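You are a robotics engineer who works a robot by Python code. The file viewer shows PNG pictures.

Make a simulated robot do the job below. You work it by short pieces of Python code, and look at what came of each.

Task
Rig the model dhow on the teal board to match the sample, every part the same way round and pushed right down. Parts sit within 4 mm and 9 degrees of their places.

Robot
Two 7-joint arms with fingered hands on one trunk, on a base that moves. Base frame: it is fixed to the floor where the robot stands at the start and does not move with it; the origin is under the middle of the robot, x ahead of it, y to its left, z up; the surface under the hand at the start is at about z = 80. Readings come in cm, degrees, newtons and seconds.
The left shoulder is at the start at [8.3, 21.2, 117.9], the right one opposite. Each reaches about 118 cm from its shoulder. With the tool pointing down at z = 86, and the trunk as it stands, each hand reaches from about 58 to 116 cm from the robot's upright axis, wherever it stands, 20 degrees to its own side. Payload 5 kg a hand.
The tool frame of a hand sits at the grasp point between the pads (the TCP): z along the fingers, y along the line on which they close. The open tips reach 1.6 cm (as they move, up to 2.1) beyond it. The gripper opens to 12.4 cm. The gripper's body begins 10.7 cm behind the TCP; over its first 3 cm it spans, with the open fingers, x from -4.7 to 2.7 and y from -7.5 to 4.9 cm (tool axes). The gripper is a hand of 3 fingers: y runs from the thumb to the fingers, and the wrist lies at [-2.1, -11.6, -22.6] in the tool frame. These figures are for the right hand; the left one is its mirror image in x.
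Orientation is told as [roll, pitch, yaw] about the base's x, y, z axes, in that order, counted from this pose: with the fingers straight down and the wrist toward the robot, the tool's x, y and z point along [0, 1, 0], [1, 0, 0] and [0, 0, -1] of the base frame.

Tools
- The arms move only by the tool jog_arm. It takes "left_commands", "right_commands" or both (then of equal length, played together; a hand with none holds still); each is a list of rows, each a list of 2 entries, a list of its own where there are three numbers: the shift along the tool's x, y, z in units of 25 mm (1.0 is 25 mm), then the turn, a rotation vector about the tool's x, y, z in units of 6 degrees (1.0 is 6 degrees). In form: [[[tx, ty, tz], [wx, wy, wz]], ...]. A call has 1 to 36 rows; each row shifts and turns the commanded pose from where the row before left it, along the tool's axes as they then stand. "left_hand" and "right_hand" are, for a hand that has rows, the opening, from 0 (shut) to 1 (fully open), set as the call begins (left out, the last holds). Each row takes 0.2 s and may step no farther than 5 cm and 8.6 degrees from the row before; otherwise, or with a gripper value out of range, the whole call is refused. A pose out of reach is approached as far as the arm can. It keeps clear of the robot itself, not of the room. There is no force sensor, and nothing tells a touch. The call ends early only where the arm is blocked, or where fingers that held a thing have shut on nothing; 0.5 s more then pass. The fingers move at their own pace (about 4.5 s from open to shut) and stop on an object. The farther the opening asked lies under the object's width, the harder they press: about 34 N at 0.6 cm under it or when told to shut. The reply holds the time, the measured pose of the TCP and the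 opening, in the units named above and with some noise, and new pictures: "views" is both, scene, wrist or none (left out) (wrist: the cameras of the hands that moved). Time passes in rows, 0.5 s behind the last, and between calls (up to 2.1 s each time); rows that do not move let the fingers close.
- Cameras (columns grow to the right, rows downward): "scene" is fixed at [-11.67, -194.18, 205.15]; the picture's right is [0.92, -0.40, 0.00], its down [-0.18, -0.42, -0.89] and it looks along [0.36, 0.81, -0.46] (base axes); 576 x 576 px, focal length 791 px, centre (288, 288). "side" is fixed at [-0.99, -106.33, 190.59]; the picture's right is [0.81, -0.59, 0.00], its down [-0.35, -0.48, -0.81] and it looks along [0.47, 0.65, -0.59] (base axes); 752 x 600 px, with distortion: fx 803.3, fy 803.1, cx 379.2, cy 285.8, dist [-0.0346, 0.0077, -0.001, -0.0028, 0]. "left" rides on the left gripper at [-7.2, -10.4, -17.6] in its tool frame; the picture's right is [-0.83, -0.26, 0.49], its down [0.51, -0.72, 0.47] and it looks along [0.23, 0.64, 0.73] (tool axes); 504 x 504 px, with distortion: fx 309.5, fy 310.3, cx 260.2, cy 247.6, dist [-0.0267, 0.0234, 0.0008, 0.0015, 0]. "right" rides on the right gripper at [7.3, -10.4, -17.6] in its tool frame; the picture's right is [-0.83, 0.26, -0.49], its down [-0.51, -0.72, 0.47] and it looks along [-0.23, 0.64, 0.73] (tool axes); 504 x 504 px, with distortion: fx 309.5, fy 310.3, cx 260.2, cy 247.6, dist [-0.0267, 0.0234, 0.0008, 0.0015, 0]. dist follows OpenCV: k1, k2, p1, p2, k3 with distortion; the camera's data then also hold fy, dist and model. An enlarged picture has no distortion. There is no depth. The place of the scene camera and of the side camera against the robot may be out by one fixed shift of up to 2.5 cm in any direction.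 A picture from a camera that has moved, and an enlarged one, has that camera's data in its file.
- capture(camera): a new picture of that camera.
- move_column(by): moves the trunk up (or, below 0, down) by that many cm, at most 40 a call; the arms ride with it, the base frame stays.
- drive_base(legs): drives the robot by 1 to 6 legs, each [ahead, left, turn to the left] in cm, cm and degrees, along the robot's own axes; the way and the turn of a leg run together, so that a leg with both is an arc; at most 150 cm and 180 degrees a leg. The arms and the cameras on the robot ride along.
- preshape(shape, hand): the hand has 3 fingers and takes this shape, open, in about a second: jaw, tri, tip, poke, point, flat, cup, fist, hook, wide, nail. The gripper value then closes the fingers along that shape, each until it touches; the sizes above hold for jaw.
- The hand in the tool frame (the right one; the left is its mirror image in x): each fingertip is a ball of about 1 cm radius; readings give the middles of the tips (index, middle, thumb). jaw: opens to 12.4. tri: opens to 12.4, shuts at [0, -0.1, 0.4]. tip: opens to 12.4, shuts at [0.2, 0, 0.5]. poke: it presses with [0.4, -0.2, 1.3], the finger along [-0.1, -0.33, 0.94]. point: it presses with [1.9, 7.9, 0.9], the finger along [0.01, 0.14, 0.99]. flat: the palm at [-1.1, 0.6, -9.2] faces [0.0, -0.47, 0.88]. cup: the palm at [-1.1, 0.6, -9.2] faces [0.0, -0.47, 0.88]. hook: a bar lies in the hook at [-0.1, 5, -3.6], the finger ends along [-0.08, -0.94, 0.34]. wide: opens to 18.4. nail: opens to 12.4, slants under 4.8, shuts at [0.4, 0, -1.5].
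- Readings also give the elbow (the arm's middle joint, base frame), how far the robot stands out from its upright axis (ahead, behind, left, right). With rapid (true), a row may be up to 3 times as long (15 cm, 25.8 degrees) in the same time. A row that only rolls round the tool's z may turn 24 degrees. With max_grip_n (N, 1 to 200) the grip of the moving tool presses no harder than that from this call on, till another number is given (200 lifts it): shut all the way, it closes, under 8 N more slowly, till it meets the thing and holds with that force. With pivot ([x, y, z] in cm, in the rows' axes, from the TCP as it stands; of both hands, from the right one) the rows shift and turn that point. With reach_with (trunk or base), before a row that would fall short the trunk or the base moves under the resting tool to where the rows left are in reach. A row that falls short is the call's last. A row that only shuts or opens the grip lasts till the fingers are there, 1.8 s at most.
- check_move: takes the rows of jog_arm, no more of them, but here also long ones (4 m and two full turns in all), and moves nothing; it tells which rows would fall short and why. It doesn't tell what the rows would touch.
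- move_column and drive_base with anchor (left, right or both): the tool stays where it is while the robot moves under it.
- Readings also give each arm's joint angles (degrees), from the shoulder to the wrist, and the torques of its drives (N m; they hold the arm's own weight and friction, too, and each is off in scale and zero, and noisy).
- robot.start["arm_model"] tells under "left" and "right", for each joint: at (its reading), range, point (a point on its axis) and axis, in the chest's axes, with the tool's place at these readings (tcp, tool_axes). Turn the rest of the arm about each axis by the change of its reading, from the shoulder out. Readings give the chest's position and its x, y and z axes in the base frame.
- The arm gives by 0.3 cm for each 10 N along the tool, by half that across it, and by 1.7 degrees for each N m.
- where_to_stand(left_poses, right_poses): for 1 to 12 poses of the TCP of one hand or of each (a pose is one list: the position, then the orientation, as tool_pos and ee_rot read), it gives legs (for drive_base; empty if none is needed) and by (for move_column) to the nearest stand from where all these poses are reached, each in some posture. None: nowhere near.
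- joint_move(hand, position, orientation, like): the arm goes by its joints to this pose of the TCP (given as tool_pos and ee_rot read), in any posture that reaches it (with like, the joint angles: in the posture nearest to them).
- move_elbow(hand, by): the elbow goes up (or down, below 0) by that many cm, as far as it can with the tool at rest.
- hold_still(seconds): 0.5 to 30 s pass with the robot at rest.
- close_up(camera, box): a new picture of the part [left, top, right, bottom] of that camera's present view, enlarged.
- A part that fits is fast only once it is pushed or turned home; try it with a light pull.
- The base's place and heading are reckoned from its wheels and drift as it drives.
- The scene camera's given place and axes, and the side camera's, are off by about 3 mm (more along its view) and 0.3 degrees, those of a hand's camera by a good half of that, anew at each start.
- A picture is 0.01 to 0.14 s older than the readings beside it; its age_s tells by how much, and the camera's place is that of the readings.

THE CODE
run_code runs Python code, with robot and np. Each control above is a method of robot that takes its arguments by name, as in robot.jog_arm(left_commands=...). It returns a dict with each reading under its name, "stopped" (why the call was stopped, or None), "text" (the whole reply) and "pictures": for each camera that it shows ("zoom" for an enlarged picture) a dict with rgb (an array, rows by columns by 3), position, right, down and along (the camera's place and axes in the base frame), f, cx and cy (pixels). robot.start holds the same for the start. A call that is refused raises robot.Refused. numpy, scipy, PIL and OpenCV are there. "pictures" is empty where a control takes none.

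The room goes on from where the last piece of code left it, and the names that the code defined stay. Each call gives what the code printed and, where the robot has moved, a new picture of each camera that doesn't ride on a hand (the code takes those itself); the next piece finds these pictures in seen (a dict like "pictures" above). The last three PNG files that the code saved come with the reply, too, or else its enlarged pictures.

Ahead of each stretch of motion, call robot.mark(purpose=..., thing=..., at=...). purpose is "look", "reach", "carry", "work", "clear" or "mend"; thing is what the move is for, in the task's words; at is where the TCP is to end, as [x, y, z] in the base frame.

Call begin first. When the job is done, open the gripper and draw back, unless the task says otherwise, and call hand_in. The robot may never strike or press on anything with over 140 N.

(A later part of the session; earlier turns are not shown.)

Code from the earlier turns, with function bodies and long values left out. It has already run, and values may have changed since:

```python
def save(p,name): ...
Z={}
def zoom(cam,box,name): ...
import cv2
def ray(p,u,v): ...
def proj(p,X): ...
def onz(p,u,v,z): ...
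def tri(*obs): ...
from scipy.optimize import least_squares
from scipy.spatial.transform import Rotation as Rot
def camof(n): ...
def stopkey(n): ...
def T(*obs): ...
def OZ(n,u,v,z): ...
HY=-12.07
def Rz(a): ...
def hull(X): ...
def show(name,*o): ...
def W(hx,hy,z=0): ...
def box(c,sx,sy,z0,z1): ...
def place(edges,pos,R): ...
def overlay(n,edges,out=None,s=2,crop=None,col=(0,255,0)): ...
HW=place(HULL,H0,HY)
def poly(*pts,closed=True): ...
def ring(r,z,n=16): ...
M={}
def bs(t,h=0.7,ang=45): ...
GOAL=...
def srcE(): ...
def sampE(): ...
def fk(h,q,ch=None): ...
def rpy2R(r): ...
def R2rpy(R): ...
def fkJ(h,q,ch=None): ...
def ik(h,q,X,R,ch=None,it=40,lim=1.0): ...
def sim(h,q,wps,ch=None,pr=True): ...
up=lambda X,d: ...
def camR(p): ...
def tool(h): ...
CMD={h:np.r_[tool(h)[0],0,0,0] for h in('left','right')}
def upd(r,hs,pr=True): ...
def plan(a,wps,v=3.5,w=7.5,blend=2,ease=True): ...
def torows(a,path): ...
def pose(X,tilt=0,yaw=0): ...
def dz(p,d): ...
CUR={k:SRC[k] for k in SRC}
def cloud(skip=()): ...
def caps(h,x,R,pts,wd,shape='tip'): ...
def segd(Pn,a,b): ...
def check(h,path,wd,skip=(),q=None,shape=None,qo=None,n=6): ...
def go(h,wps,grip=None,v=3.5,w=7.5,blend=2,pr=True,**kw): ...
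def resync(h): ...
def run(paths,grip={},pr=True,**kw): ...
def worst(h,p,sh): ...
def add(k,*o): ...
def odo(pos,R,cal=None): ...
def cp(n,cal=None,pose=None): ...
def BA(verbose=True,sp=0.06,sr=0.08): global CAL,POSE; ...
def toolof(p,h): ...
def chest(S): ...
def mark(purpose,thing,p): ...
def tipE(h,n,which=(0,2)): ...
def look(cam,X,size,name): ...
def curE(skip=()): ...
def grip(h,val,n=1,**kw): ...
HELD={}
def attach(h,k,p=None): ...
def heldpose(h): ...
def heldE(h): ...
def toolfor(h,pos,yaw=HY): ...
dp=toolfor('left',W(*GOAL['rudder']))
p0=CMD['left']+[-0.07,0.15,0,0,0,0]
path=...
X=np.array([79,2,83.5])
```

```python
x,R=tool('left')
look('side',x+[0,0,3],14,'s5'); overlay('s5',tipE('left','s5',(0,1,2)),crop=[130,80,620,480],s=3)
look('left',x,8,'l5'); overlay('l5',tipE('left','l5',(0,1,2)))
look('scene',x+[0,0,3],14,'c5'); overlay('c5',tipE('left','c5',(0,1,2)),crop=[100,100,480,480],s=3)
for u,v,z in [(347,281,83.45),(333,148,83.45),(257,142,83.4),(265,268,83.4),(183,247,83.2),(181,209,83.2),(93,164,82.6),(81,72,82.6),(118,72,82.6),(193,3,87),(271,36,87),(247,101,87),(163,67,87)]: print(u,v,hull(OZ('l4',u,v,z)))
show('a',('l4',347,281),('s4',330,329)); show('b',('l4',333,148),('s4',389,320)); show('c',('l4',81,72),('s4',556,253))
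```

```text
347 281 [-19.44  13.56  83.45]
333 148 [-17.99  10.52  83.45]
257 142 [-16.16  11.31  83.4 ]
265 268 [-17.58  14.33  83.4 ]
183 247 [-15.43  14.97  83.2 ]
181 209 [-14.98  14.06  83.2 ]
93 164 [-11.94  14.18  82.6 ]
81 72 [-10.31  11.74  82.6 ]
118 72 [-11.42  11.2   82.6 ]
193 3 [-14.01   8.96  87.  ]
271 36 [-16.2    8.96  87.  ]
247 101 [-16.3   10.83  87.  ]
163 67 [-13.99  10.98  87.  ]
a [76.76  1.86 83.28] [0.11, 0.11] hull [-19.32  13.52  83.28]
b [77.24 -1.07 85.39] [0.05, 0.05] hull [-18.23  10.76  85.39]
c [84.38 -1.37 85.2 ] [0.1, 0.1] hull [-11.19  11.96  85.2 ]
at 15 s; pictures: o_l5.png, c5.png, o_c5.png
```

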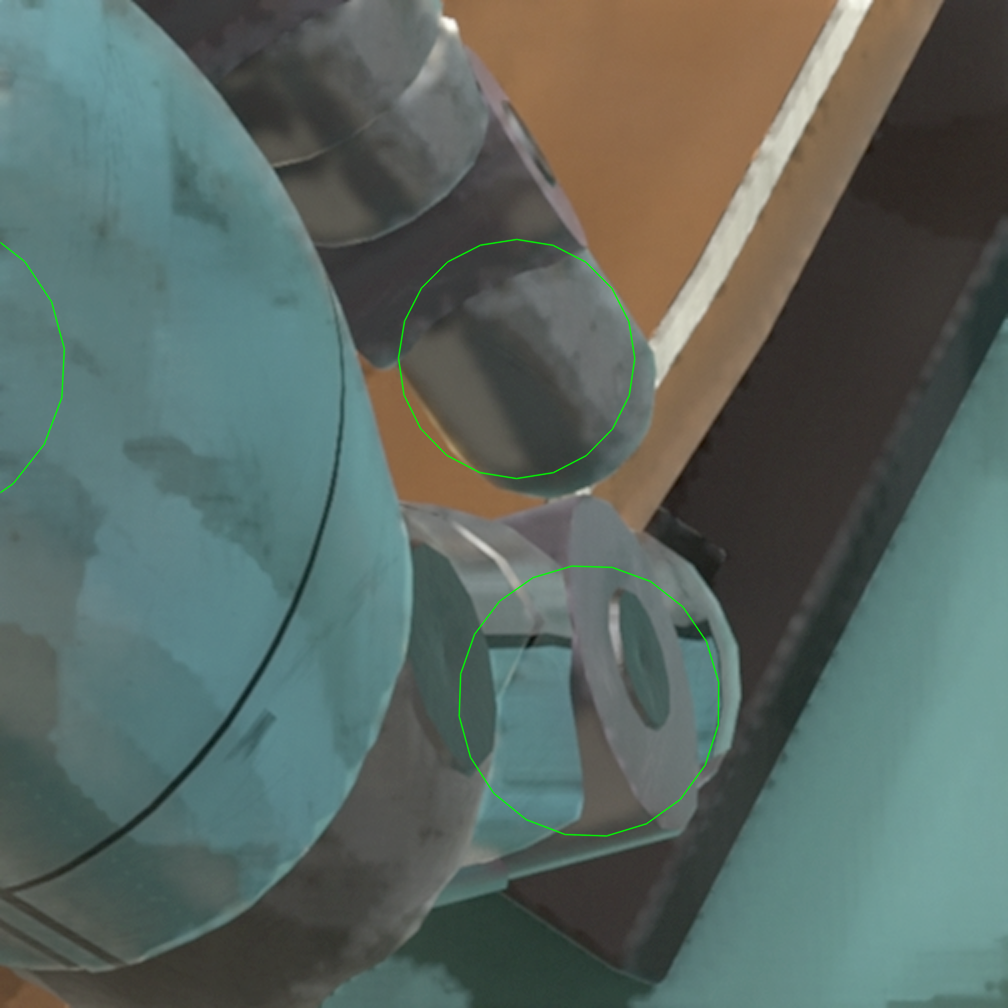

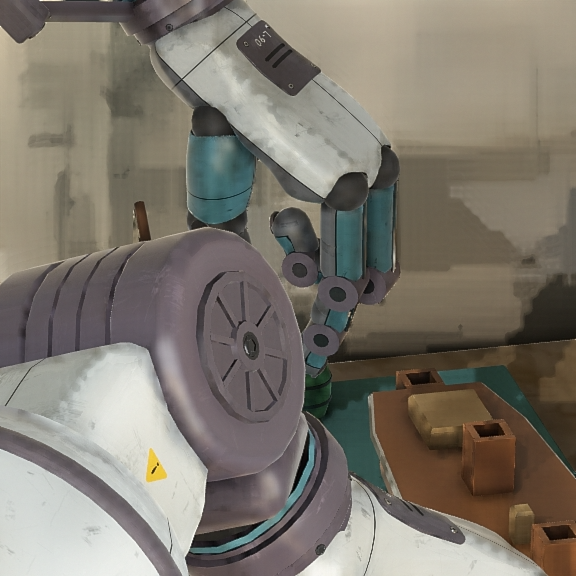

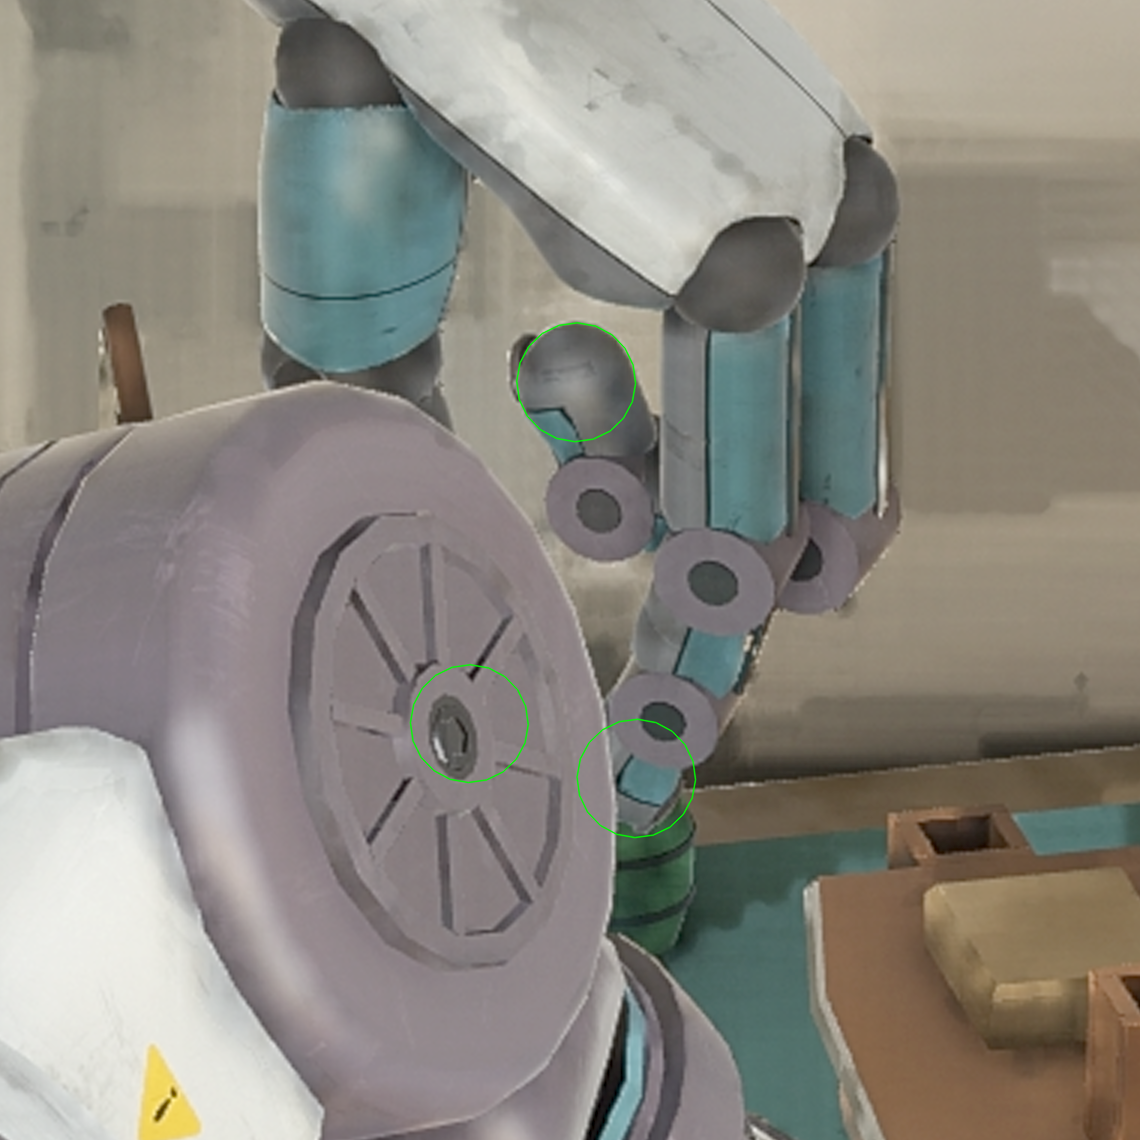

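View /workdir/runs/start0/o_s5.png

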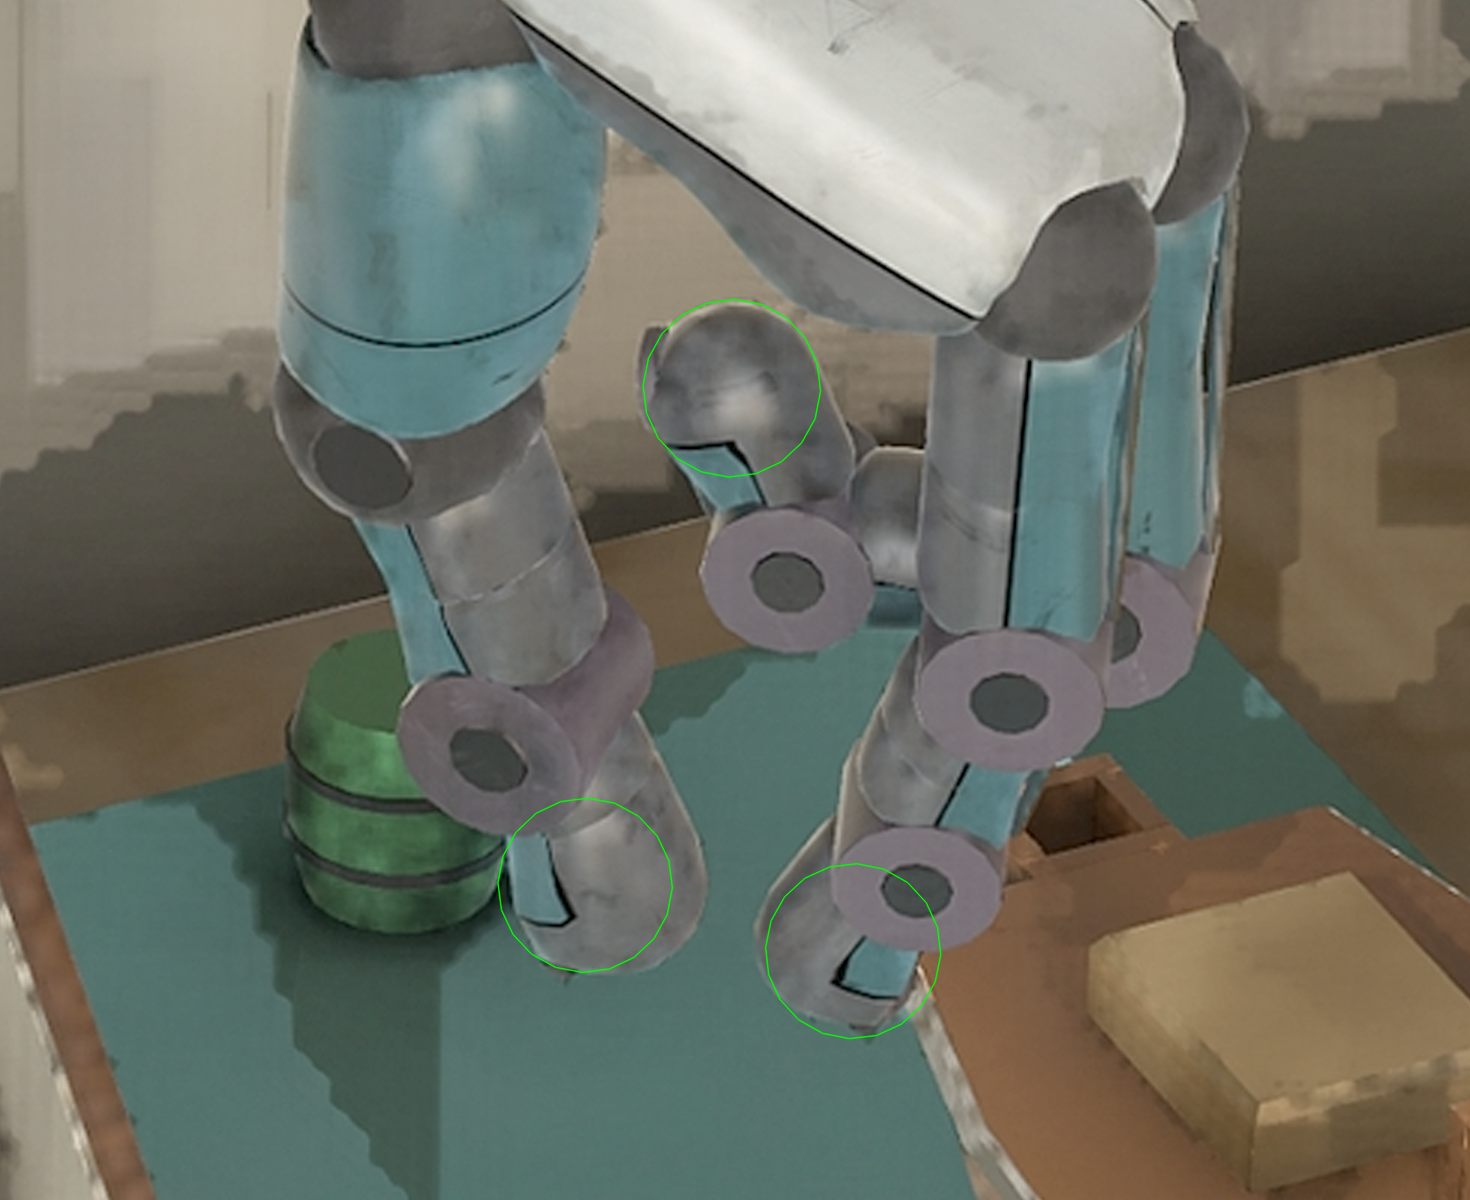

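```python
def fitpose(obs,pos,Q,sp=5,sr=60,pr=True):
    """obs: (picture, local point, u, v)"""
    Q=Rz(Q) if np.isscalar(Q) else Q; C={o[0]:cp(o[0]) for o in obs}; sig=np.r_[np.ones(3)*sp,np.ones(3)*sr]
    def f(x):
        R=cv2.Rodrigues(np.radians(x[3:]))[0]@Q
        return np.r_[np.concatenate([(proj(C[n],pos+x[:3]+R@np.array(l,float))-[u,v])/2 for n,l,u,v in obs]),x/sig]
    s=least_squares(f,np.zeros(6),loss='soft_l1',f_scale=2); x=s.x
    if pr: print('shift',x[:3],'turn',x[3:],'sd',np.sqrt(np.diag(np.linalg.inv(s.jac.T@s.jac))),'px',np.round(np.linalg.norm(2*s.fun[:-6].reshape(-1,2),axis=1),1))
    return pos+x[:3],cv2.Rodrigues(np.radians(x[3:]))[0]@Q
# local: y toward the blade, z up the head; the upper face now is local x = +-0.72
yl=Rz(HY)@np.array([0.3,-0.77,0.56]); zl=Rz(HY)@np.array([-0.92,-0.38,0]); yl-=zl*(yl@zl)/(zl@zl); yl/=np.linalg.norm(yl); zl/=np.linalg.norm(zl); xl=np.cross(yl,zl); print(xl)
sg=np.sign(xl[2]); a=0.72*sg
obs=[('l4',(a,-.7,2),347,281),('l4',(a,2.8,2),333,148),('l4',(a,2.8,0),257,142),('l4',(a,-.7,0),265,268),('s4',(a,-.7,2),330,329),('s4',(a,2.8,2),389,320),('s4',(-a,2.8,2),401,361),('s4',(-a,-.7,2),342,368),('s4',(a,2.8,0),428,301),('s4',(-a,2.8,0),441,338)]
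CUR['rudder']=fitpose(obs,W(-17,13,83.3),np.array([xl,yl,zl]).T)
pos,Q=CUR['rudder']; print(hull(pos)); print(Rz(-HY)@Q)
def onplane(n,u,v,pos,Q,ax,val):
    o,d=ray(cp(n),u,v); o=Q.T@(o-pos); d=Q.T@d; return o+d*(val-o[ax])/d[ax]
for u,v,t in [(183,247,.6),(181,209,.6),(261,220,.6),(264,263,.6),(93,164,.3),(81,72,.3),(118,72,.3),(258,191,.3)]: print(u,v,onplane('l4',u,v,pos,Q,0,t*sg))
overlay('l4',curE()); overlay('s4',curE(),crop=[290,200,600,450],s=4)
```

```text
[ 0.1  -0.55 -0.83]
shift [-0.11  0.36 -0.31] turn [ 1.03  2.35 -1.  ] sd [0.03 0.05 0.06 1.31 1.5  1.01] px [2.4 1.9 5.2 3.2 5.  4.8 0.8 2.8 2.  0.6]
[-17.18  13.33  82.99]
[[ 0.17  0.33 -0.93]
 [-0.51 -0.78 -0.37]
 [-0.84  0.54  0.04]]
183 247 [-0.6  -0.66 -2.25]
181 209 [-0.6   0.48 -2.19]
261 220 [-0.6   0.51 -0.02]
264 263 [-0.6  -0.72 -0.06]
93 164 [-0.3   1.34 -4.8 ]
81 72 [-0.3   4.22 -4.85]
118 72 [-0.3   4.31 -3.69]
258 191 [-0.3   1.19 -0.07]
at 15 s; pictures: o_l4.png, o_s4.png
```

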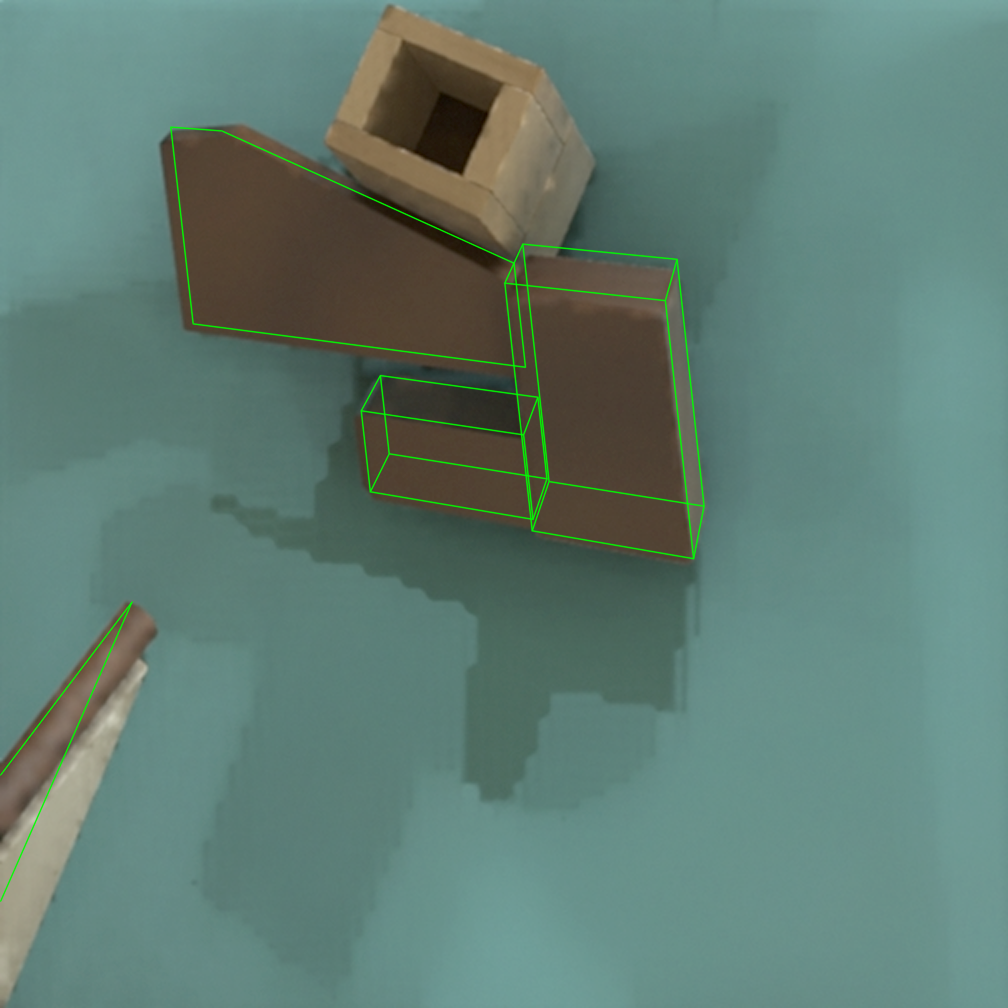

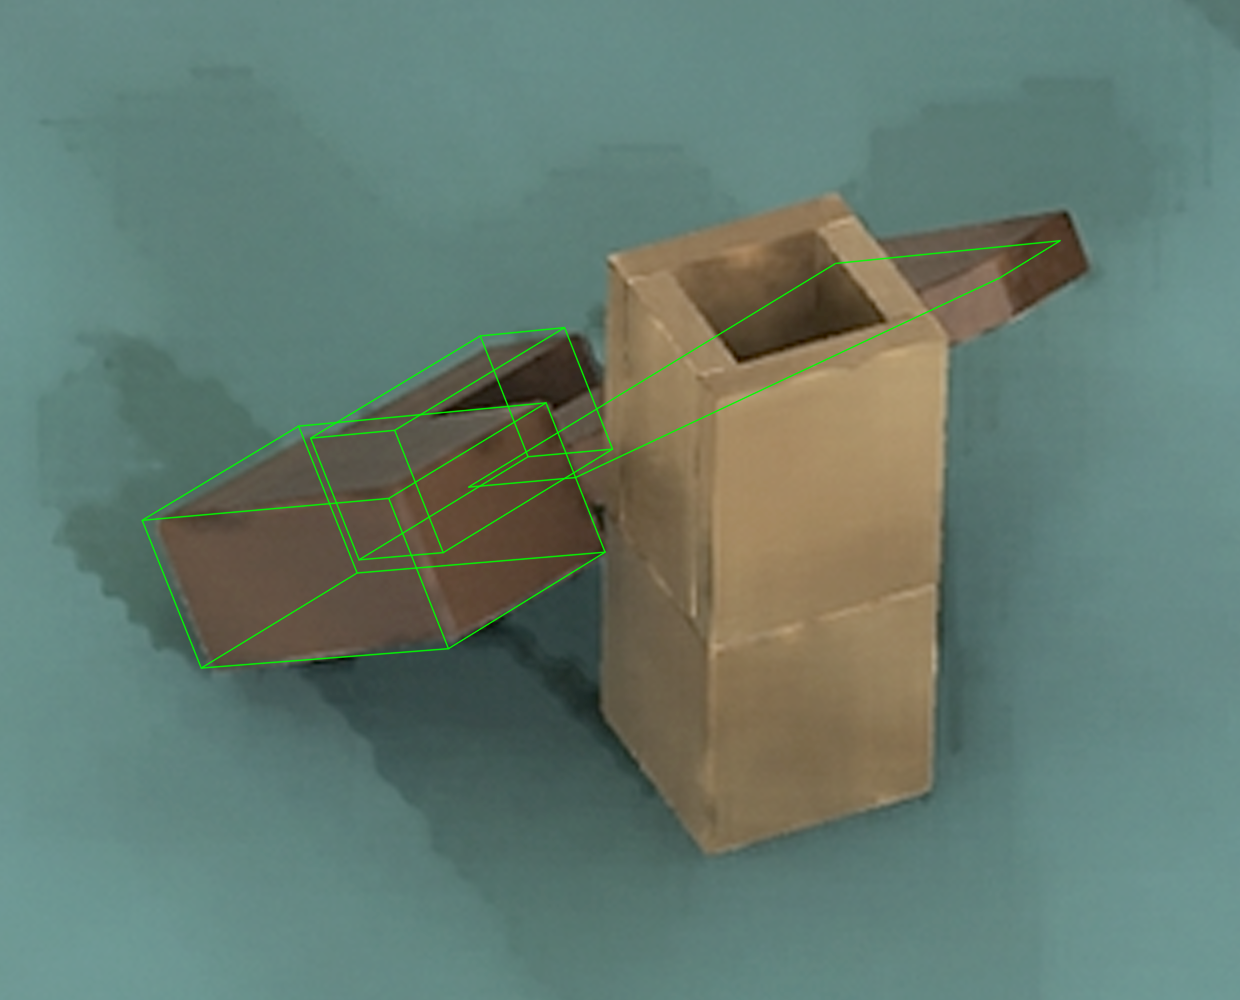

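```python
x,R=tool('left')
for k,a,b in [('midDIP',(392,274),(299,270)),('midPIP',(500,291),(366,287)),('idxPIP',(466,314),(337,294)),('idxDIP',(436,377),(321,341))]:
    X,e=T(('s5',*a),('c5',*b)); print(k,R.T@(X-x),e)
for k,uv,xx in [('thumbIP',(293,333),-1.3),('thumb bulge',(365.5,373),0),('idx bulge',(382,391),-0.2),('midPIP',(500,291),0.5),('midDIP',(392,274),0.3),('idxPIP',(466,314),-2),('idxDIP',(436,377),-1.5)]:
    print(k,onplane('s5',*uv,x,R,0,xx))
look('side',W(-16,12,84),10,'s6'); overlay('s6',curE(),crop=[220,170,560,450],s=4)
look('left',W(-16,12.5,84),10,'l6'); overlay('l6',[],s=2)
```

```text
midDIP [ 0.18  0.51 -4.02] [0.02, 0.02]
midPIP [ 0.18  4.21 -3.89] [0.02, 0.02]
idxPIP [-1.79  3.43 -4.14] [0.02, 0.02]
idxDIP [-1.3   2.43 -1.11] [0.02, 0.02]
thumbIP [-1.3  -2.56 -2.07]
thumb bulge [ 0.   -0.25  0.04]
idx bulge [-0.2   0.38  0.55]
midPIP [ 0.5   4.17 -3.7 ]
midDIP [ 0.3   0.48 -3.93]
idxPIP [-2.    3.46 -4.26]
idxDIP [-1.5   2.46 -1.23]
at 15 s; pictures: o_s6.png, l6.png, o_l6.png
```

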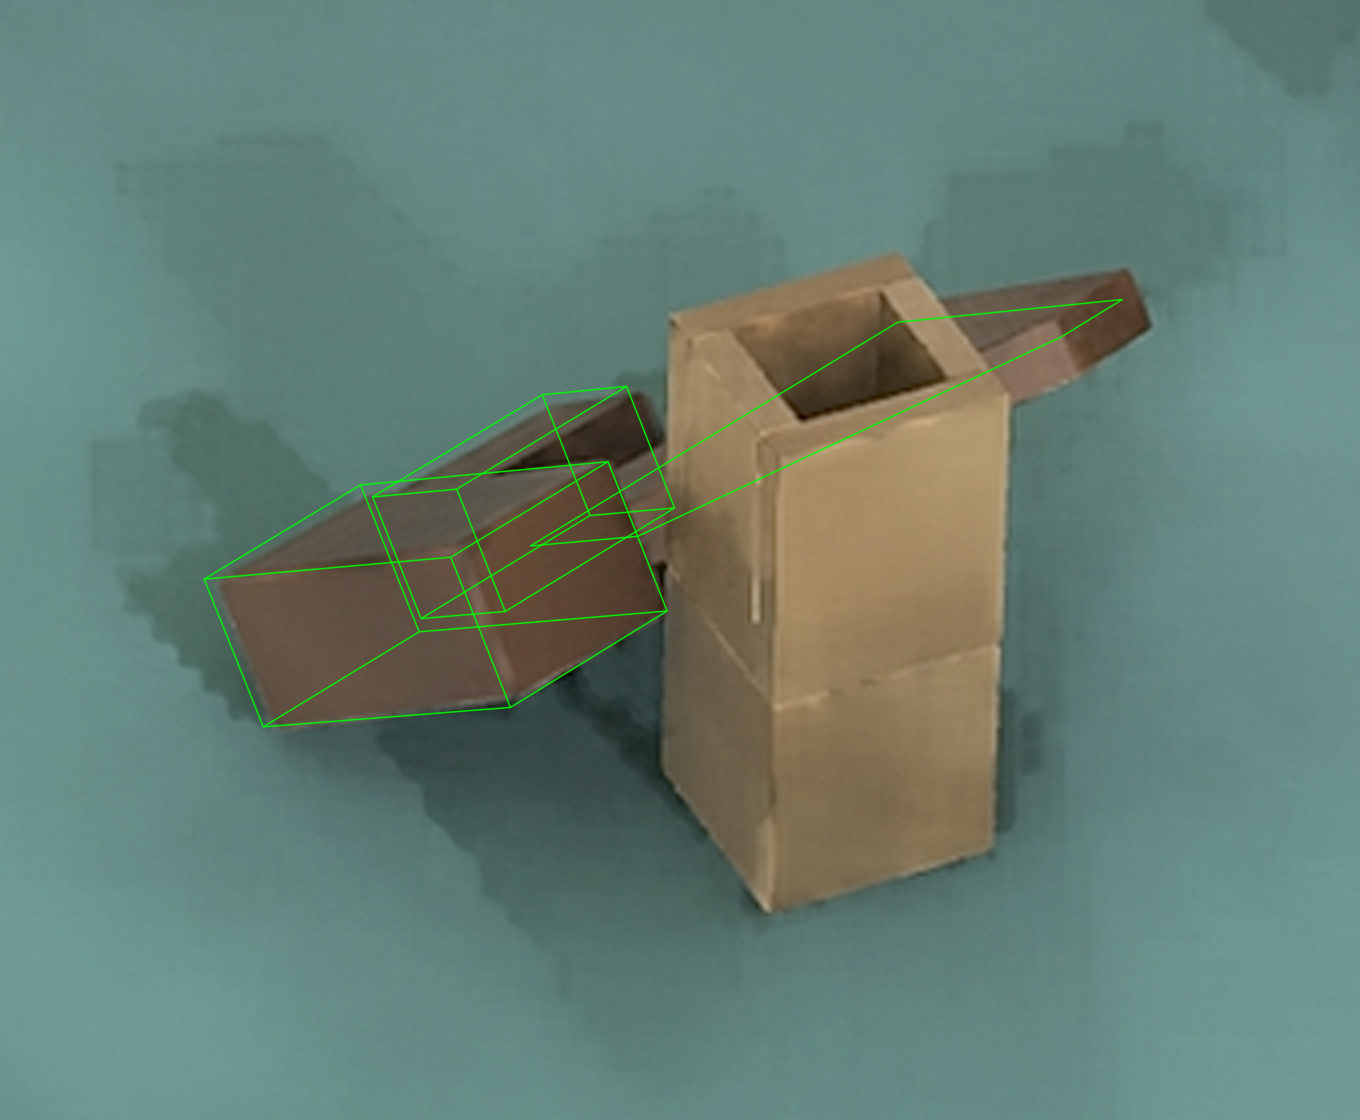

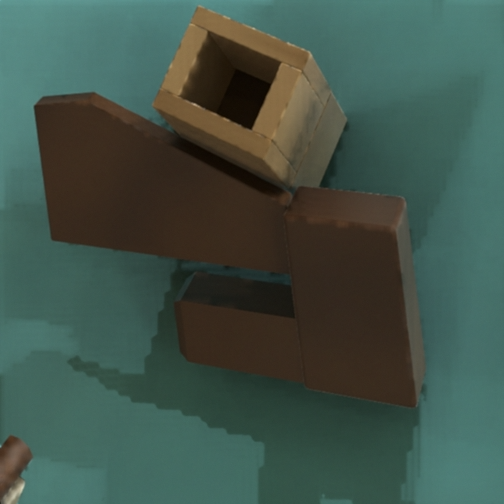

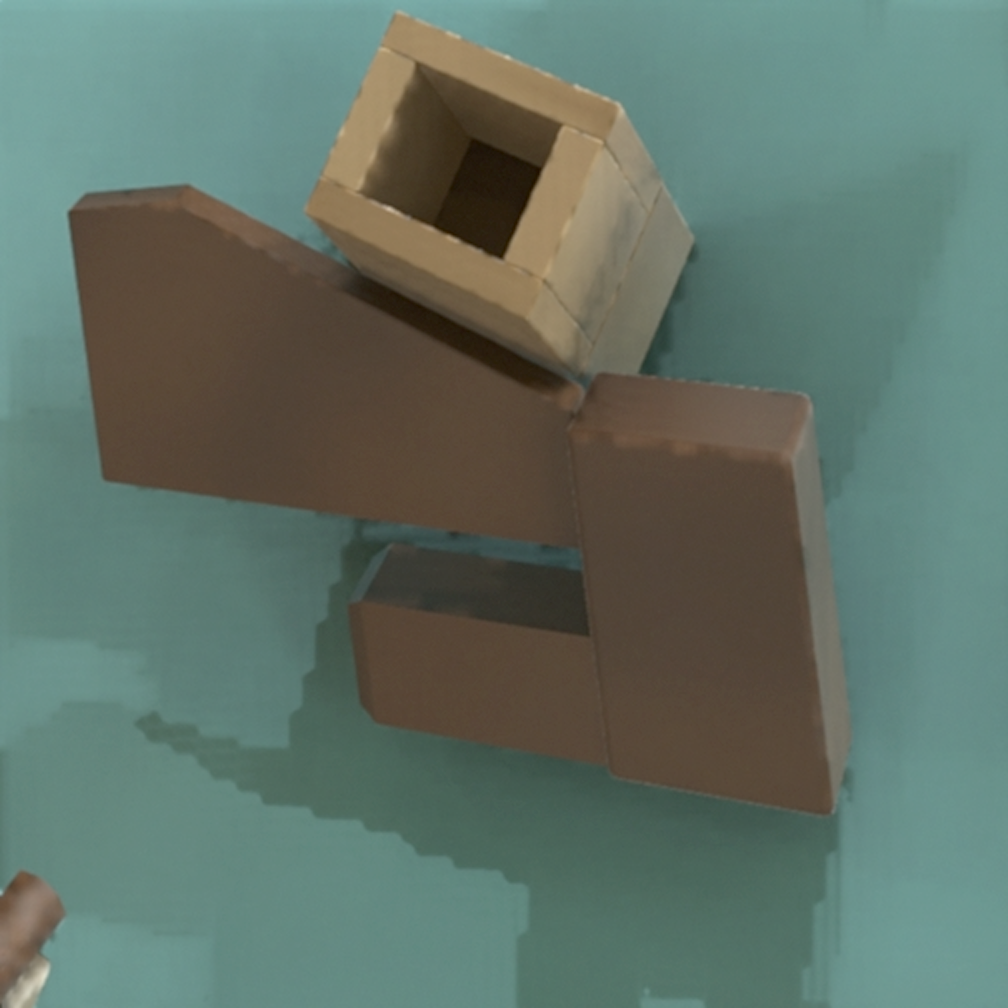

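```python
import time
M['rudder']=box((0,1.05),1.42,3.5,0,2.0)+poly((.3,1.25,0),(.3,2.75,0),(.3,4.35,-3.75),(.3,4.35,-4.8),(.3,1.25,-4.8))+poly((-.3,1.25,0),(-.3,2.75,0),(-.3,4.35,-3.75),(-.3,4.35,-4.8),(-.3,1.25,-4.8))+box((0,0),1.2,1.2,-2.2,0)+box((0,0),.9,.9,-2.4,-2.4)
a=-.71
obs=[('l6',(a,-.7,2),417,407),('l6',(a,2.8,2),399,228),('l6',(a,2.8,0),285,216),('l6',(a,-.7,0),305,388),('l6',(-.3,1.25,-4.8),51,239),('l6',(-.3,4.35,-4.8),34,106),('s4',(a,-.7,2),329,330),('s4',(a,2.8,2),390,321),('s4',(-a,2.8,2),403,360),('s4',(-a,-.7,2),342,367),('s4',(-.3,4.35,-4.8),557,252.5),('s4',(.3,4.35,-4.8),562.5,267)]
CUR['rudder']=fitpose(obs,*CUR['rudder']); pos,Q=CUR['rudder']; print(hull(pos)); print(Rz(-HY)@Q)
def rb(trajs,N,mu_b,mu_f,rI,rT,T_=2.6,dt=2.5e-4,F=6.,tors=0.1):
    # hull frame, cm, N, kg ; trajs(t,sep_state)->index centre, thumb centre
    m=0.014; com=np.array([0,1.37,-0.62]); I=np.array([6.5,4.8,2.0])*m*1.5
    V=np.unique(np.round(np.concatenate(M['rudder']),3),axis=0)
    Eh=np.concatenate([np.linspace([.3,2.75,0],[.3,4.35,-3.75],10),np.linspace([.71,2.8,0],[.71,2.8,.6],3)])
    R=np.repeat((Rz(-HY)@Q)[None],N,0); x=np.repeat((hull(pos)+Rz(-HY)@Q@com)[None],N,0)
    zb=(x[0]+(V-com)@R[0].T)[:,2].min(); x[:,2]+=82-zb
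    e0=x[0]+(Eh-com)@R[0].T; hy1=e0[(e0[:,0]>-16.15)&(e0[:,0]<-13.95),1].min()
    hc=np.array([-15.05,hy1-1.1,84.5]); hh=np.array([1.1,1.1,2.5])
    v=np.zeros((N,3)); w=np.zeros((N,3)); nv=len(V); ne=len(Eh); nc=nv+ne+2; st=np.zeros((N,nc,3))
    mu=np.concatenate([np.repeat(mu_b[:,None],nv+ne,1),np.repeat(mu_f[:,None],2,1)],1); k=np.r_[np.ones(nv+ne)*20,30,30]
    rr=np.stack([rI,rT],1); cl=np.zeros(N); Bp=None; fn=np.zeros((N,nc)); L=np.concatenate([V,Eh])-com; hcen=np.array([0,1.05,1])-com; hhalf=np.array([.71,1.75,1])
    for i in range(int(T_/dt)):
        t=i*dt; B,closing=trajs(t,cl); cl=cl+dt*2.75*closing*(fn[:,-2:].min(1)<F)
        vB=np.zeros_like(B) if Bp is None else (B-Bp)/dt; Bp=B
        r=L@R.transpose(0,2,1); p=x[:,None]+r
        pen=np.zeros((N,nc)); n=np.zeros((N,nc,3)); pen[:,:nv]=82-p[:,:nv,2]; n[:,:nv,2]=1
        d=p[:,nv:]-hc; g=hh-np.abs(d); j=g.argmin(2); pen[:,nv:nv+ne]=g.min(2); n[:,nv:nv+ne]=np.eye(3)[j]*np.sign(d)
        bl=(B-x[:,None])@R; c=np.clip(bl,hcen-hhalf,hcen+hhalf); dd=c-bl; dn=np.linalg.norm(dd,axis=2)+1e-9
        pen[:,-2:]=rr-dn; n[:,-2:]=(dd/dn[...,None])@R.transpose(0,2,1); r=np.concatenate([r,c@R.transpose(0,2,1)],1)
        vr=v[:,None]+np.cross(w[:,None],r); vr[:,-2:]-=vB; vn=(vr*n).sum(2); vt=vr-vn[...,None]*n
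        fn=np.where(pen>0,np.maximum(k*pen-0.02*vn,0),0)
        st=st+vt*dt; st-=(st*n).sum(2)[...,None]*n; st*=(pen>0)[...,None]*(1-dt*0.5)
        ft=-k[:,None]*st-0.01*vt; fm=np.linalg.norm(ft,axis=2)+1e-12; sc=np.minimum(1,mu*fn/fm)[...,None]; ft*=sc; st*=sc
        f=fn[...,None]*n+ft; tq=np.cross(r,f).sum(1)
        wn=(w[:,None]*n[:,-2:]).sum(2); tq-=(np.clip(wn*0.8,-tors*fn[:,-2:],tors*fn[:,-2:])[...,None]*n[:,-2:]).sum(1)
        v+=dt*(100*f.sum(1)/m-[0,0,981]); w+=dt*100*np.einsum('nij,nj->ni',R,np.einsum('nji,nj->ni',R,tq)/I); w*=1-dt*2
        x=x+dt*v; R=Rot.from_rotvec(w*dt).as_matrix()@R
    return x,R,bl+com,fn[:,-2:]
Qh=Rz(-HY)@Q; zh=Qh[:,2]*[1,1,0]; zh/=np.linalg.norm(zh); sh=np.array([-zh[1],zh[0],0]); oh=hull(pos)*[1,1,0]; print(zh,sh)
rng=np.random.default_rng(0)
cases=[(b,adv) for b in(15,25,35) for adv in(0.9,1.5,2.1)]; K=16; N=K*len(cases)
beta=np.radians(np.repeat([c[0] for c in cases],K)); adv=np.repeat([c[1] for c in cases],K)
err=np.c_[rng.normal(0,.1,(N,2)),np.abs(rng.normal(0,.1,N))]
nn=np.cos(beta)[:,None]*sh-np.sin(beta)[:,None]*np.array([0,0,1])
L0=oh+3.8*sh+1.65*zh+[0,0,83.02]; print(L0)
sep0=np.where(beta<.3,6.6,np.where(beta<.5,5.6,5.2))
def tr(t,cl):
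    Li=L0+err+np.outer(adv*np.clip((t-.1)/.8,0,1),[0,1,0])+[0,0,5*np.clip(t-1.6,0,1)]
    return np.stack([Li,Li-nn*(sep0-cl)[:,None]],1),t>0.3
t0=time.time(); mb=rng.uniform(.6,1,N); mf=rng.uniform(.8,1.6,N)
xx,RR,bl,ff=rb(tr,N,mb,mf,rng.uniform(1,1.1,N),rng.uniform(1.1,1.35,N)); print(time.time()-t0)
for i,c in enumerate(cases):
    s=slice(i*K,(i+1)*K); ok=(ff[s].min(1)>2)&(xx[s,2]>85.5)
    print(c,ok.sum(),'idx',bl[s][ok,0].mean(0),bl[s][ok,0].std(0),'thumb',bl[s][ok,1].mean(0),bl[s][ok,1].std(0))
```

```text
shift [ 0.02  0.02 -0.12] turn [-2.81  0.   -0.82] sd [0.03 0.03 0.05 0.94 0.63 0.37] px [1.6 3.2 5.7 5.5 5.2 3.9 4.6 6.2 3.6 2.4 7.9 7. ]
[-17.16  13.36  82.87]
[[ 0.17  0.31 -0.94]
 [-0.56 -0.75 -0.35]
 [-0.81  0.58  0.05]]
[-0.94 -0.35  0.  ] [ 0.35 -0.94  0.  ]
[-17.38   9.22  83.02]
25.345682621002197
(15, 0.9) 16 idx [1.56 1.72 1.12] [0.03 0.26 0.16] thumb [-1.76  0.48  1.82] [0.05 0.23 0.19]
(15, 1.5) 16 idx [1.56 1.01 1.45] [0.03 0.25 0.37] thumb [-1.75  0.29  1.41] [0.06 0.26 0.23]
(15, 2.1) 15 idx [1.56 0.9  1.19] [0.03 0.34 0.32] thumb [-1.7  -0.19  1.69] [0.08 0.43 0.45]
(25, 0.9) 16 idx [1.55 2.1  1.26] [0.03 0.09 0.11] thumb [-1.72  1.03  1.71] [0.06 0.09 0.09]
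(25, 1.5) 16 idx [1.56 1.85 1.22] [0.02 0.16 0.16] thumb [-1.73  0.84  1.5 ] [0.07 0.08 0.19]
(25, 2.1) 16 idx [1.56 1.67 1.06] [0.03 0.27 0.31] thumb [-1.75  0.84  1.43] [0.07 0.14 0.28]
(35, 0.9) 16 idx [1.55 2.23 1.39] [0.03 0.09 0.08] thumb [-1.76  1.56  1.64] [0.06 0.09 0.07]
(35, 1.5) 16 idx [1.56 2.16 1.27] [0.03 0.14 0.15] thumb [-1.71  1.38  1.61] [0.07 0.12 0.2 ]
(35, 2.1) 16 idx [1.56 1.97 1.18] [0.03 0.26 0.18] thumb [-1.69  1.21  1.69] [0.07 0.2  0.31]
at 15 s; pictures: none, as the robot has not moved
```

```python
def rudtool(beta=28,m=42,psi=6):
    b,mm=np.radians([beta,m]); s_=Rz(-psi)@sh; z_=Rz(-psi)@zh
    n=np.cos(b)*s_-np.sin(b)*np.array([0,0,1]); u=np.sin(b)*s_+np.cos(b)*np.array([0,0,1]); zt=-(np.cos(mm)*u+np.sin(mm)*z_)
    return Rz(HY)@np.array([np.cross(n,zt),n,zt]).T
Rr=rudtool(); print(R2rpy(Rr))
def idxpose(Lh,wd): return np.r_[W(*Lh)-Rr@np.array([-0.12,wd/2+1.02,0.53]),R2rpy(Rr)]
pA=idxpose([-17.42,9.2,83.05],3.4); pB=idxpose([-17.42,10.3,83.03],2.4); pC=idxpose([-17.40,11.15,83.03],1.25)
for p_,wd in[(pA,3.4),(pB,2.4),(pC,1.25)]:
    print('thumb local',Q.T@(p_[:3]+Rr@np.array([0,-wd/2-1.17,.35])-pos),'idx local',Q.T@(p_[:3]+Rr@np.array([-.12,wd/2+1.02,.53])-pos))
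    o=(wd-0.96)/2
    for nm,c,x0,x1,rad in[('iDIP',(2.45+.85*o,-1.15),-1.35,.9,.95),('iPIP',(3.45+.5*o,-4.2),-1.9,.6,1.05),('mPIP',(4.2+.3*o,-3.85),.2,2.6,1.05),('mDIP',(.5,-3.9),.2,2.5,1),('tIP',(-2.56-.8*o,-2.07),-1.3,1.3,1.05)]:
        pts=np.array([hull(p_[:3]+Rr@np.array([xx,c[0]+rad*np.cos(t),c[1]+rad*np.sin(t)])) for xx in(x0,x1) for t in np.arange(24)*np.pi/12])
        dh=np.linalg.norm(np.maximum(np.abs(pts-[-15.07,9.93,84.5])-[1.1,1.1,2.5],0),axis=1).min()
        print('  ',nm,'zmin %.2f holder %.2f'%(pts[:,2].min(),dh),end='')
    print()
pre=pA.copy(); pre[:3]-=Rr[:,2]*3.0
path=plan(CMD['left'],[np.r_[pA[:3]-Rr[:,2]*8+[0,0,1.5],pA[3:]+[3,0,5]],(pre,2)])
check('left',path,3.4)
print(robot.check_move(left_commands=torows(CMD['left'],path))['text'])
```

```text
[ 42.    28.   -87.53]
thumb local [-2.98  0.88  1.36] idx local [2.12 3.16 1.71]
   iDIP zmin 82.30 holder 0.95   iPIP zmin 83.63 holder 3.53   mPIP zmin 84.40 holder 2.87   mDIP zmin 86.39 holder 1.73   tIP zmin 86.15 holder 2.99
thumb local [-2.68  0.48  1.04] idx local [1.53 2.32 1.32]
   iDIP zmin 82.25 holder 0.62   iPIP zmin 83.49 holder 2.95   mPIP zmin 84.22 holder 2.09   mDIP zmin 86.13 holder 1.51   tIP zmin 85.71 holder 2.92
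thumb local [-2.12  0.35  0.81] idx local [1.06 1.68 1.  ]
   iDIP zmin 82.21 holder 0.58   iPIP zmin 83.36 holder 2.59   mPIP zmin 84.03 holder 1.58   mDIP zmin 85.86 holder 1.30   tIP zmin 85.22 holder 2.67
rows 14 ikerr 0.01 q [ 80  55 -51 116  54 -70 -59] elb [ 32.  31. 100.] [('rudder', (1.9, 'idx', 13)), ('table', (1.9, 'idx', 13)), ('bowsprit', (5.5, 'mid', 13)), ('hull', (7.6, 'idx', 0)), ('white', (8.0, 'thumb', 13)), ('wall', (8.8, 'elbow', 10))]
every row is in reach
left fingertips at the last pose, as now bent (base frame): [[75.6, -2.2, 85.6], [72.7, -3.6, 91.4], [75.6, -0.2, 87.1]]
at 15 s; pictures: scene, side
```

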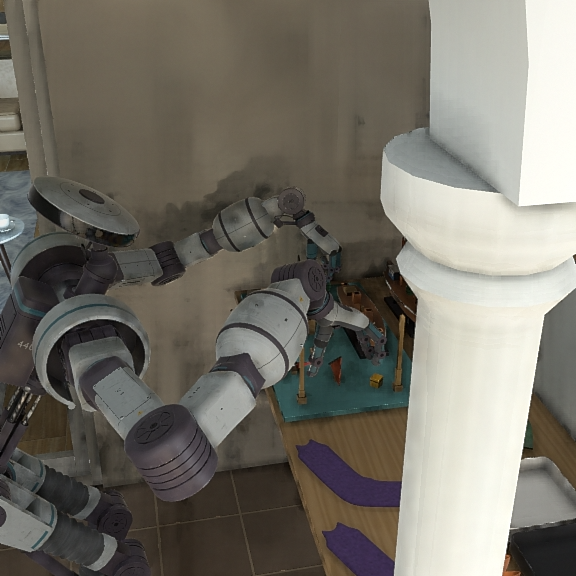

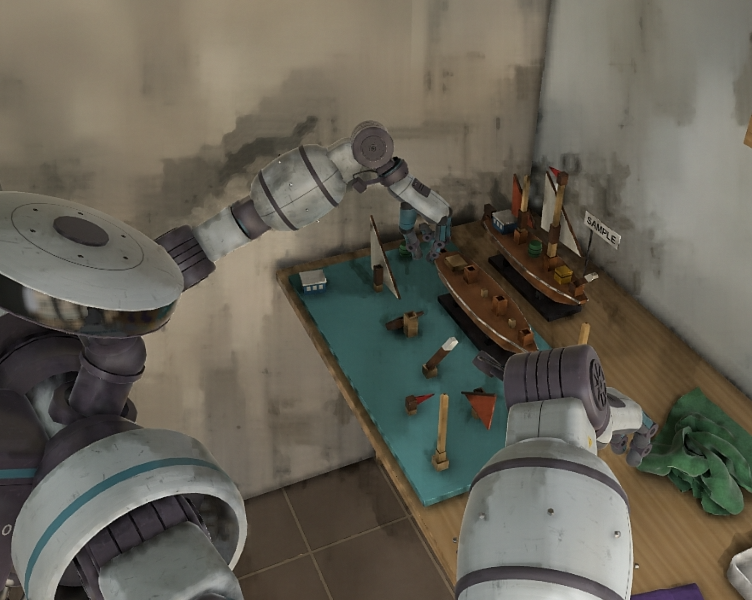

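```python
Rr=rudtool(27,54,5); print(R2rpy(Rr))
pA=idxpose([-17.38,9.2,83.12],3.4); pB=idxpose([-17.38,10.3,83.08],2.4); pC=idxpose([-17.38,11.15,83.08],1.25)
pre=pA.copy(); pre[:3]-=Rr[:,2]*3.0
path=plan(CMD['left'],[np.r_[pA[:3]-Rr[:,2]*7+[0,0,3],pA[3:]+[-3,0,5]],(pre,2)])
q=check('left',path,3.4)
print(ik('left',[100,40,-40,40,60,-80,0],W(0,25.7,95),rpy2R([-36,0,-2]),it=200)[:2])
mark('mend','rudder',pC)
r=run({'left':path},{'left':3.4/12.0},max_grip_n=10)
save(Z['l_now'],'a.png')
look('left',W(-17,11.5,84.5),11,'l7'); overlay('l7',curE()+tipE('left','l7'))
look('side',W(-17,11.5,85),11,'s7'); overlay('s7',curE()+tipE('left','s7'),crop=[150,120,560,450],s=3); save(Z['l_now'],'a.png')
```

```text
[ 54.    27.   -86.53]
rows 14 ikerr 0.01 q [ 74  60 -51 120  46 -58 -60] elb [ 28.  33. 100.] [('table', (1.6, 'idx', 13)), ('rudder', (1.9, 'idx', 13)), ('bowsprit', (5.9, 'mid', 13)), ('hull', (7.6, 'idx', 0)), ('wall', (7.6, 'elbow', 13)), ('white', (8.3, 'thumb', 13))]
(array([ 92.6 ,  35.58, -26.14,  52.87,  75.94, -70.34,   5.72]), np.float64(0.0009515013641987803))
left stopped None t 18.4 cmd [ 74.88  -1.5   86.29  54.    27.   -86.53] 
  cam-tool [74.99 -1.52 86.28] [ 53.73  26.96 -86.83] read [74.94, -1.2, 86.32] [53.9, 27.1, -86.8] 
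  w 3.32 tips [[-0.24, 2.71, 0.51], [1.33, -0.43, -5.76], [-0.05, -2.79, 0.3]] 
  q [73.7, 59.2, -49.9, 120.1, 45.7, -58.1, -60.6] tq [28.27, 18.87, 17.78, 3.4, -0.21, 1.31, -0.07] elbow [28.01, 33.5, 99.75] hy 34.3 chest [6.01, -27.25, 118.92]
at 18 s; pictures: scene, side, s7.png, o_s7.png, a.png
```

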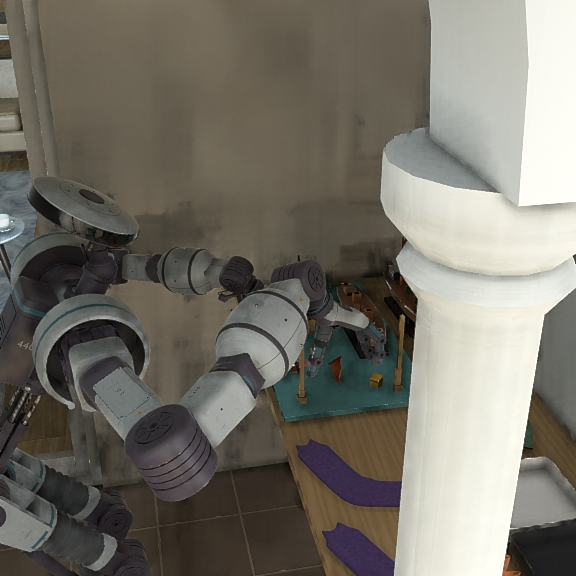

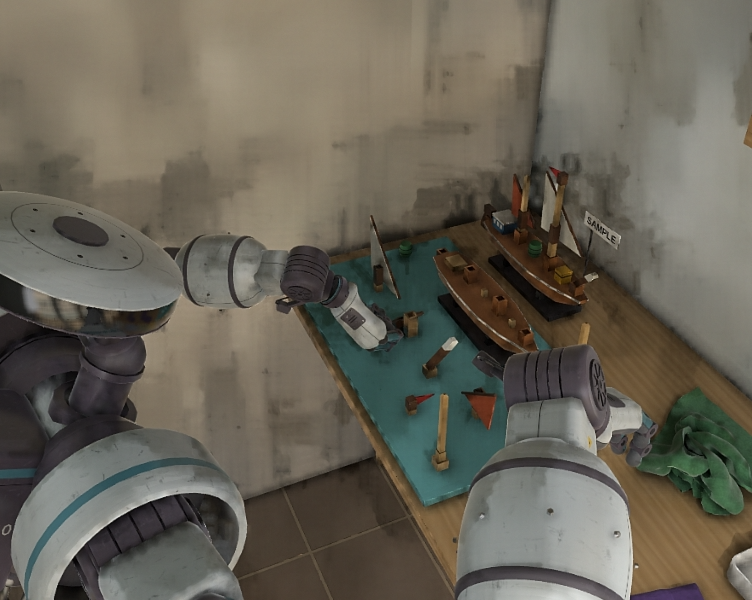

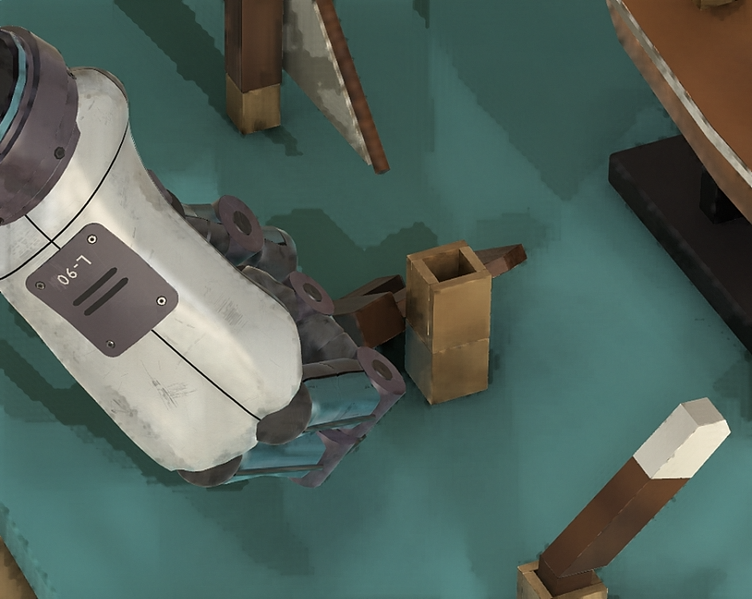

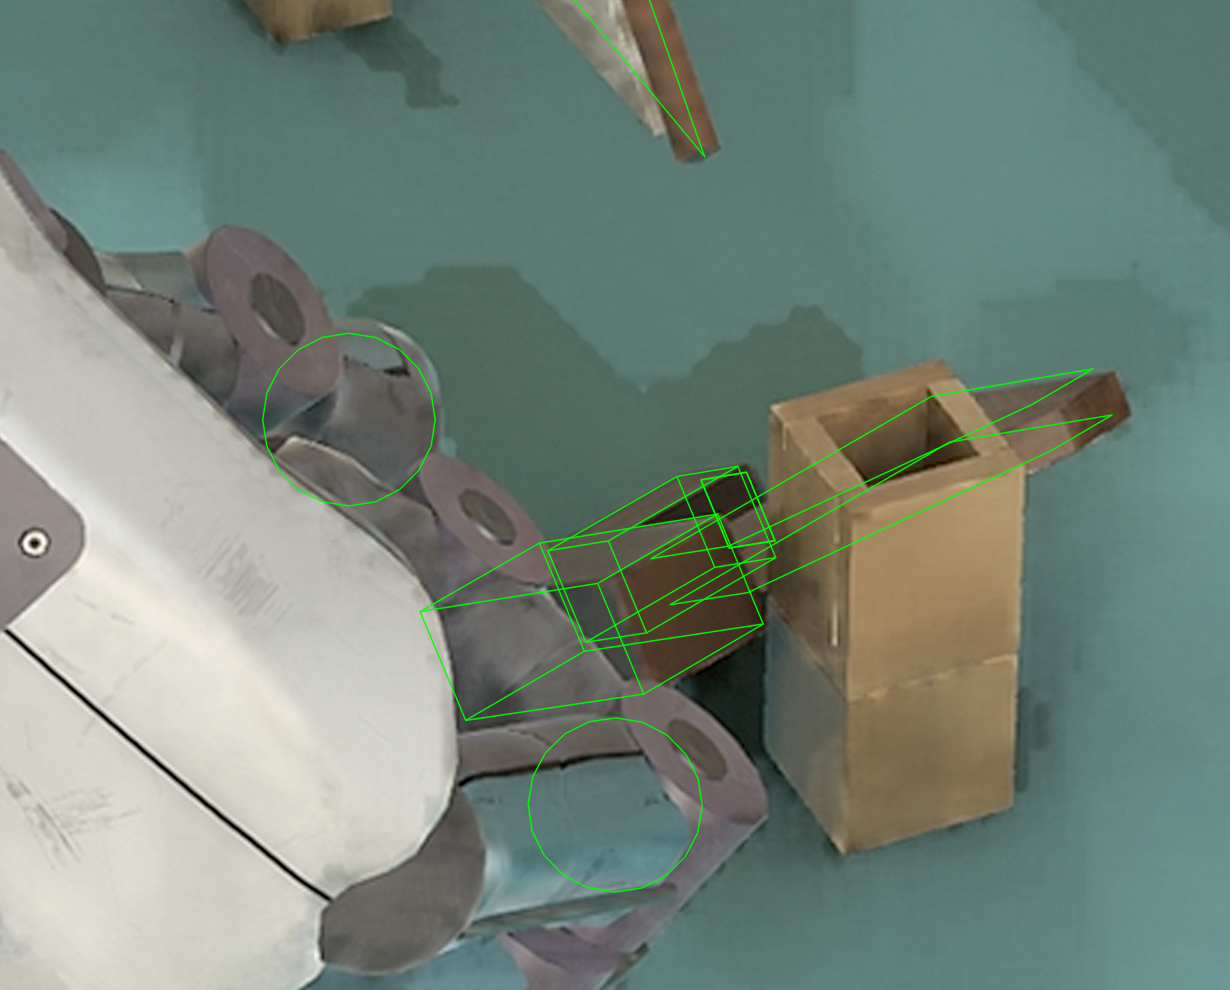

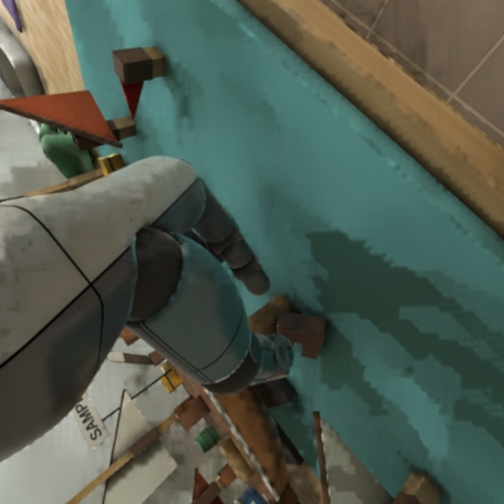

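```python
zoom('left',[85,25,185,160],'l7b'); overlay('l7b',curE())
overlay('l7',curE()+tipE('left','l7'))
overlay('l7',[],out='o_l7c.png')
```

```text
at 18 s; pictures: o_l7b.png, o_l7.png, o_l7c.png
```

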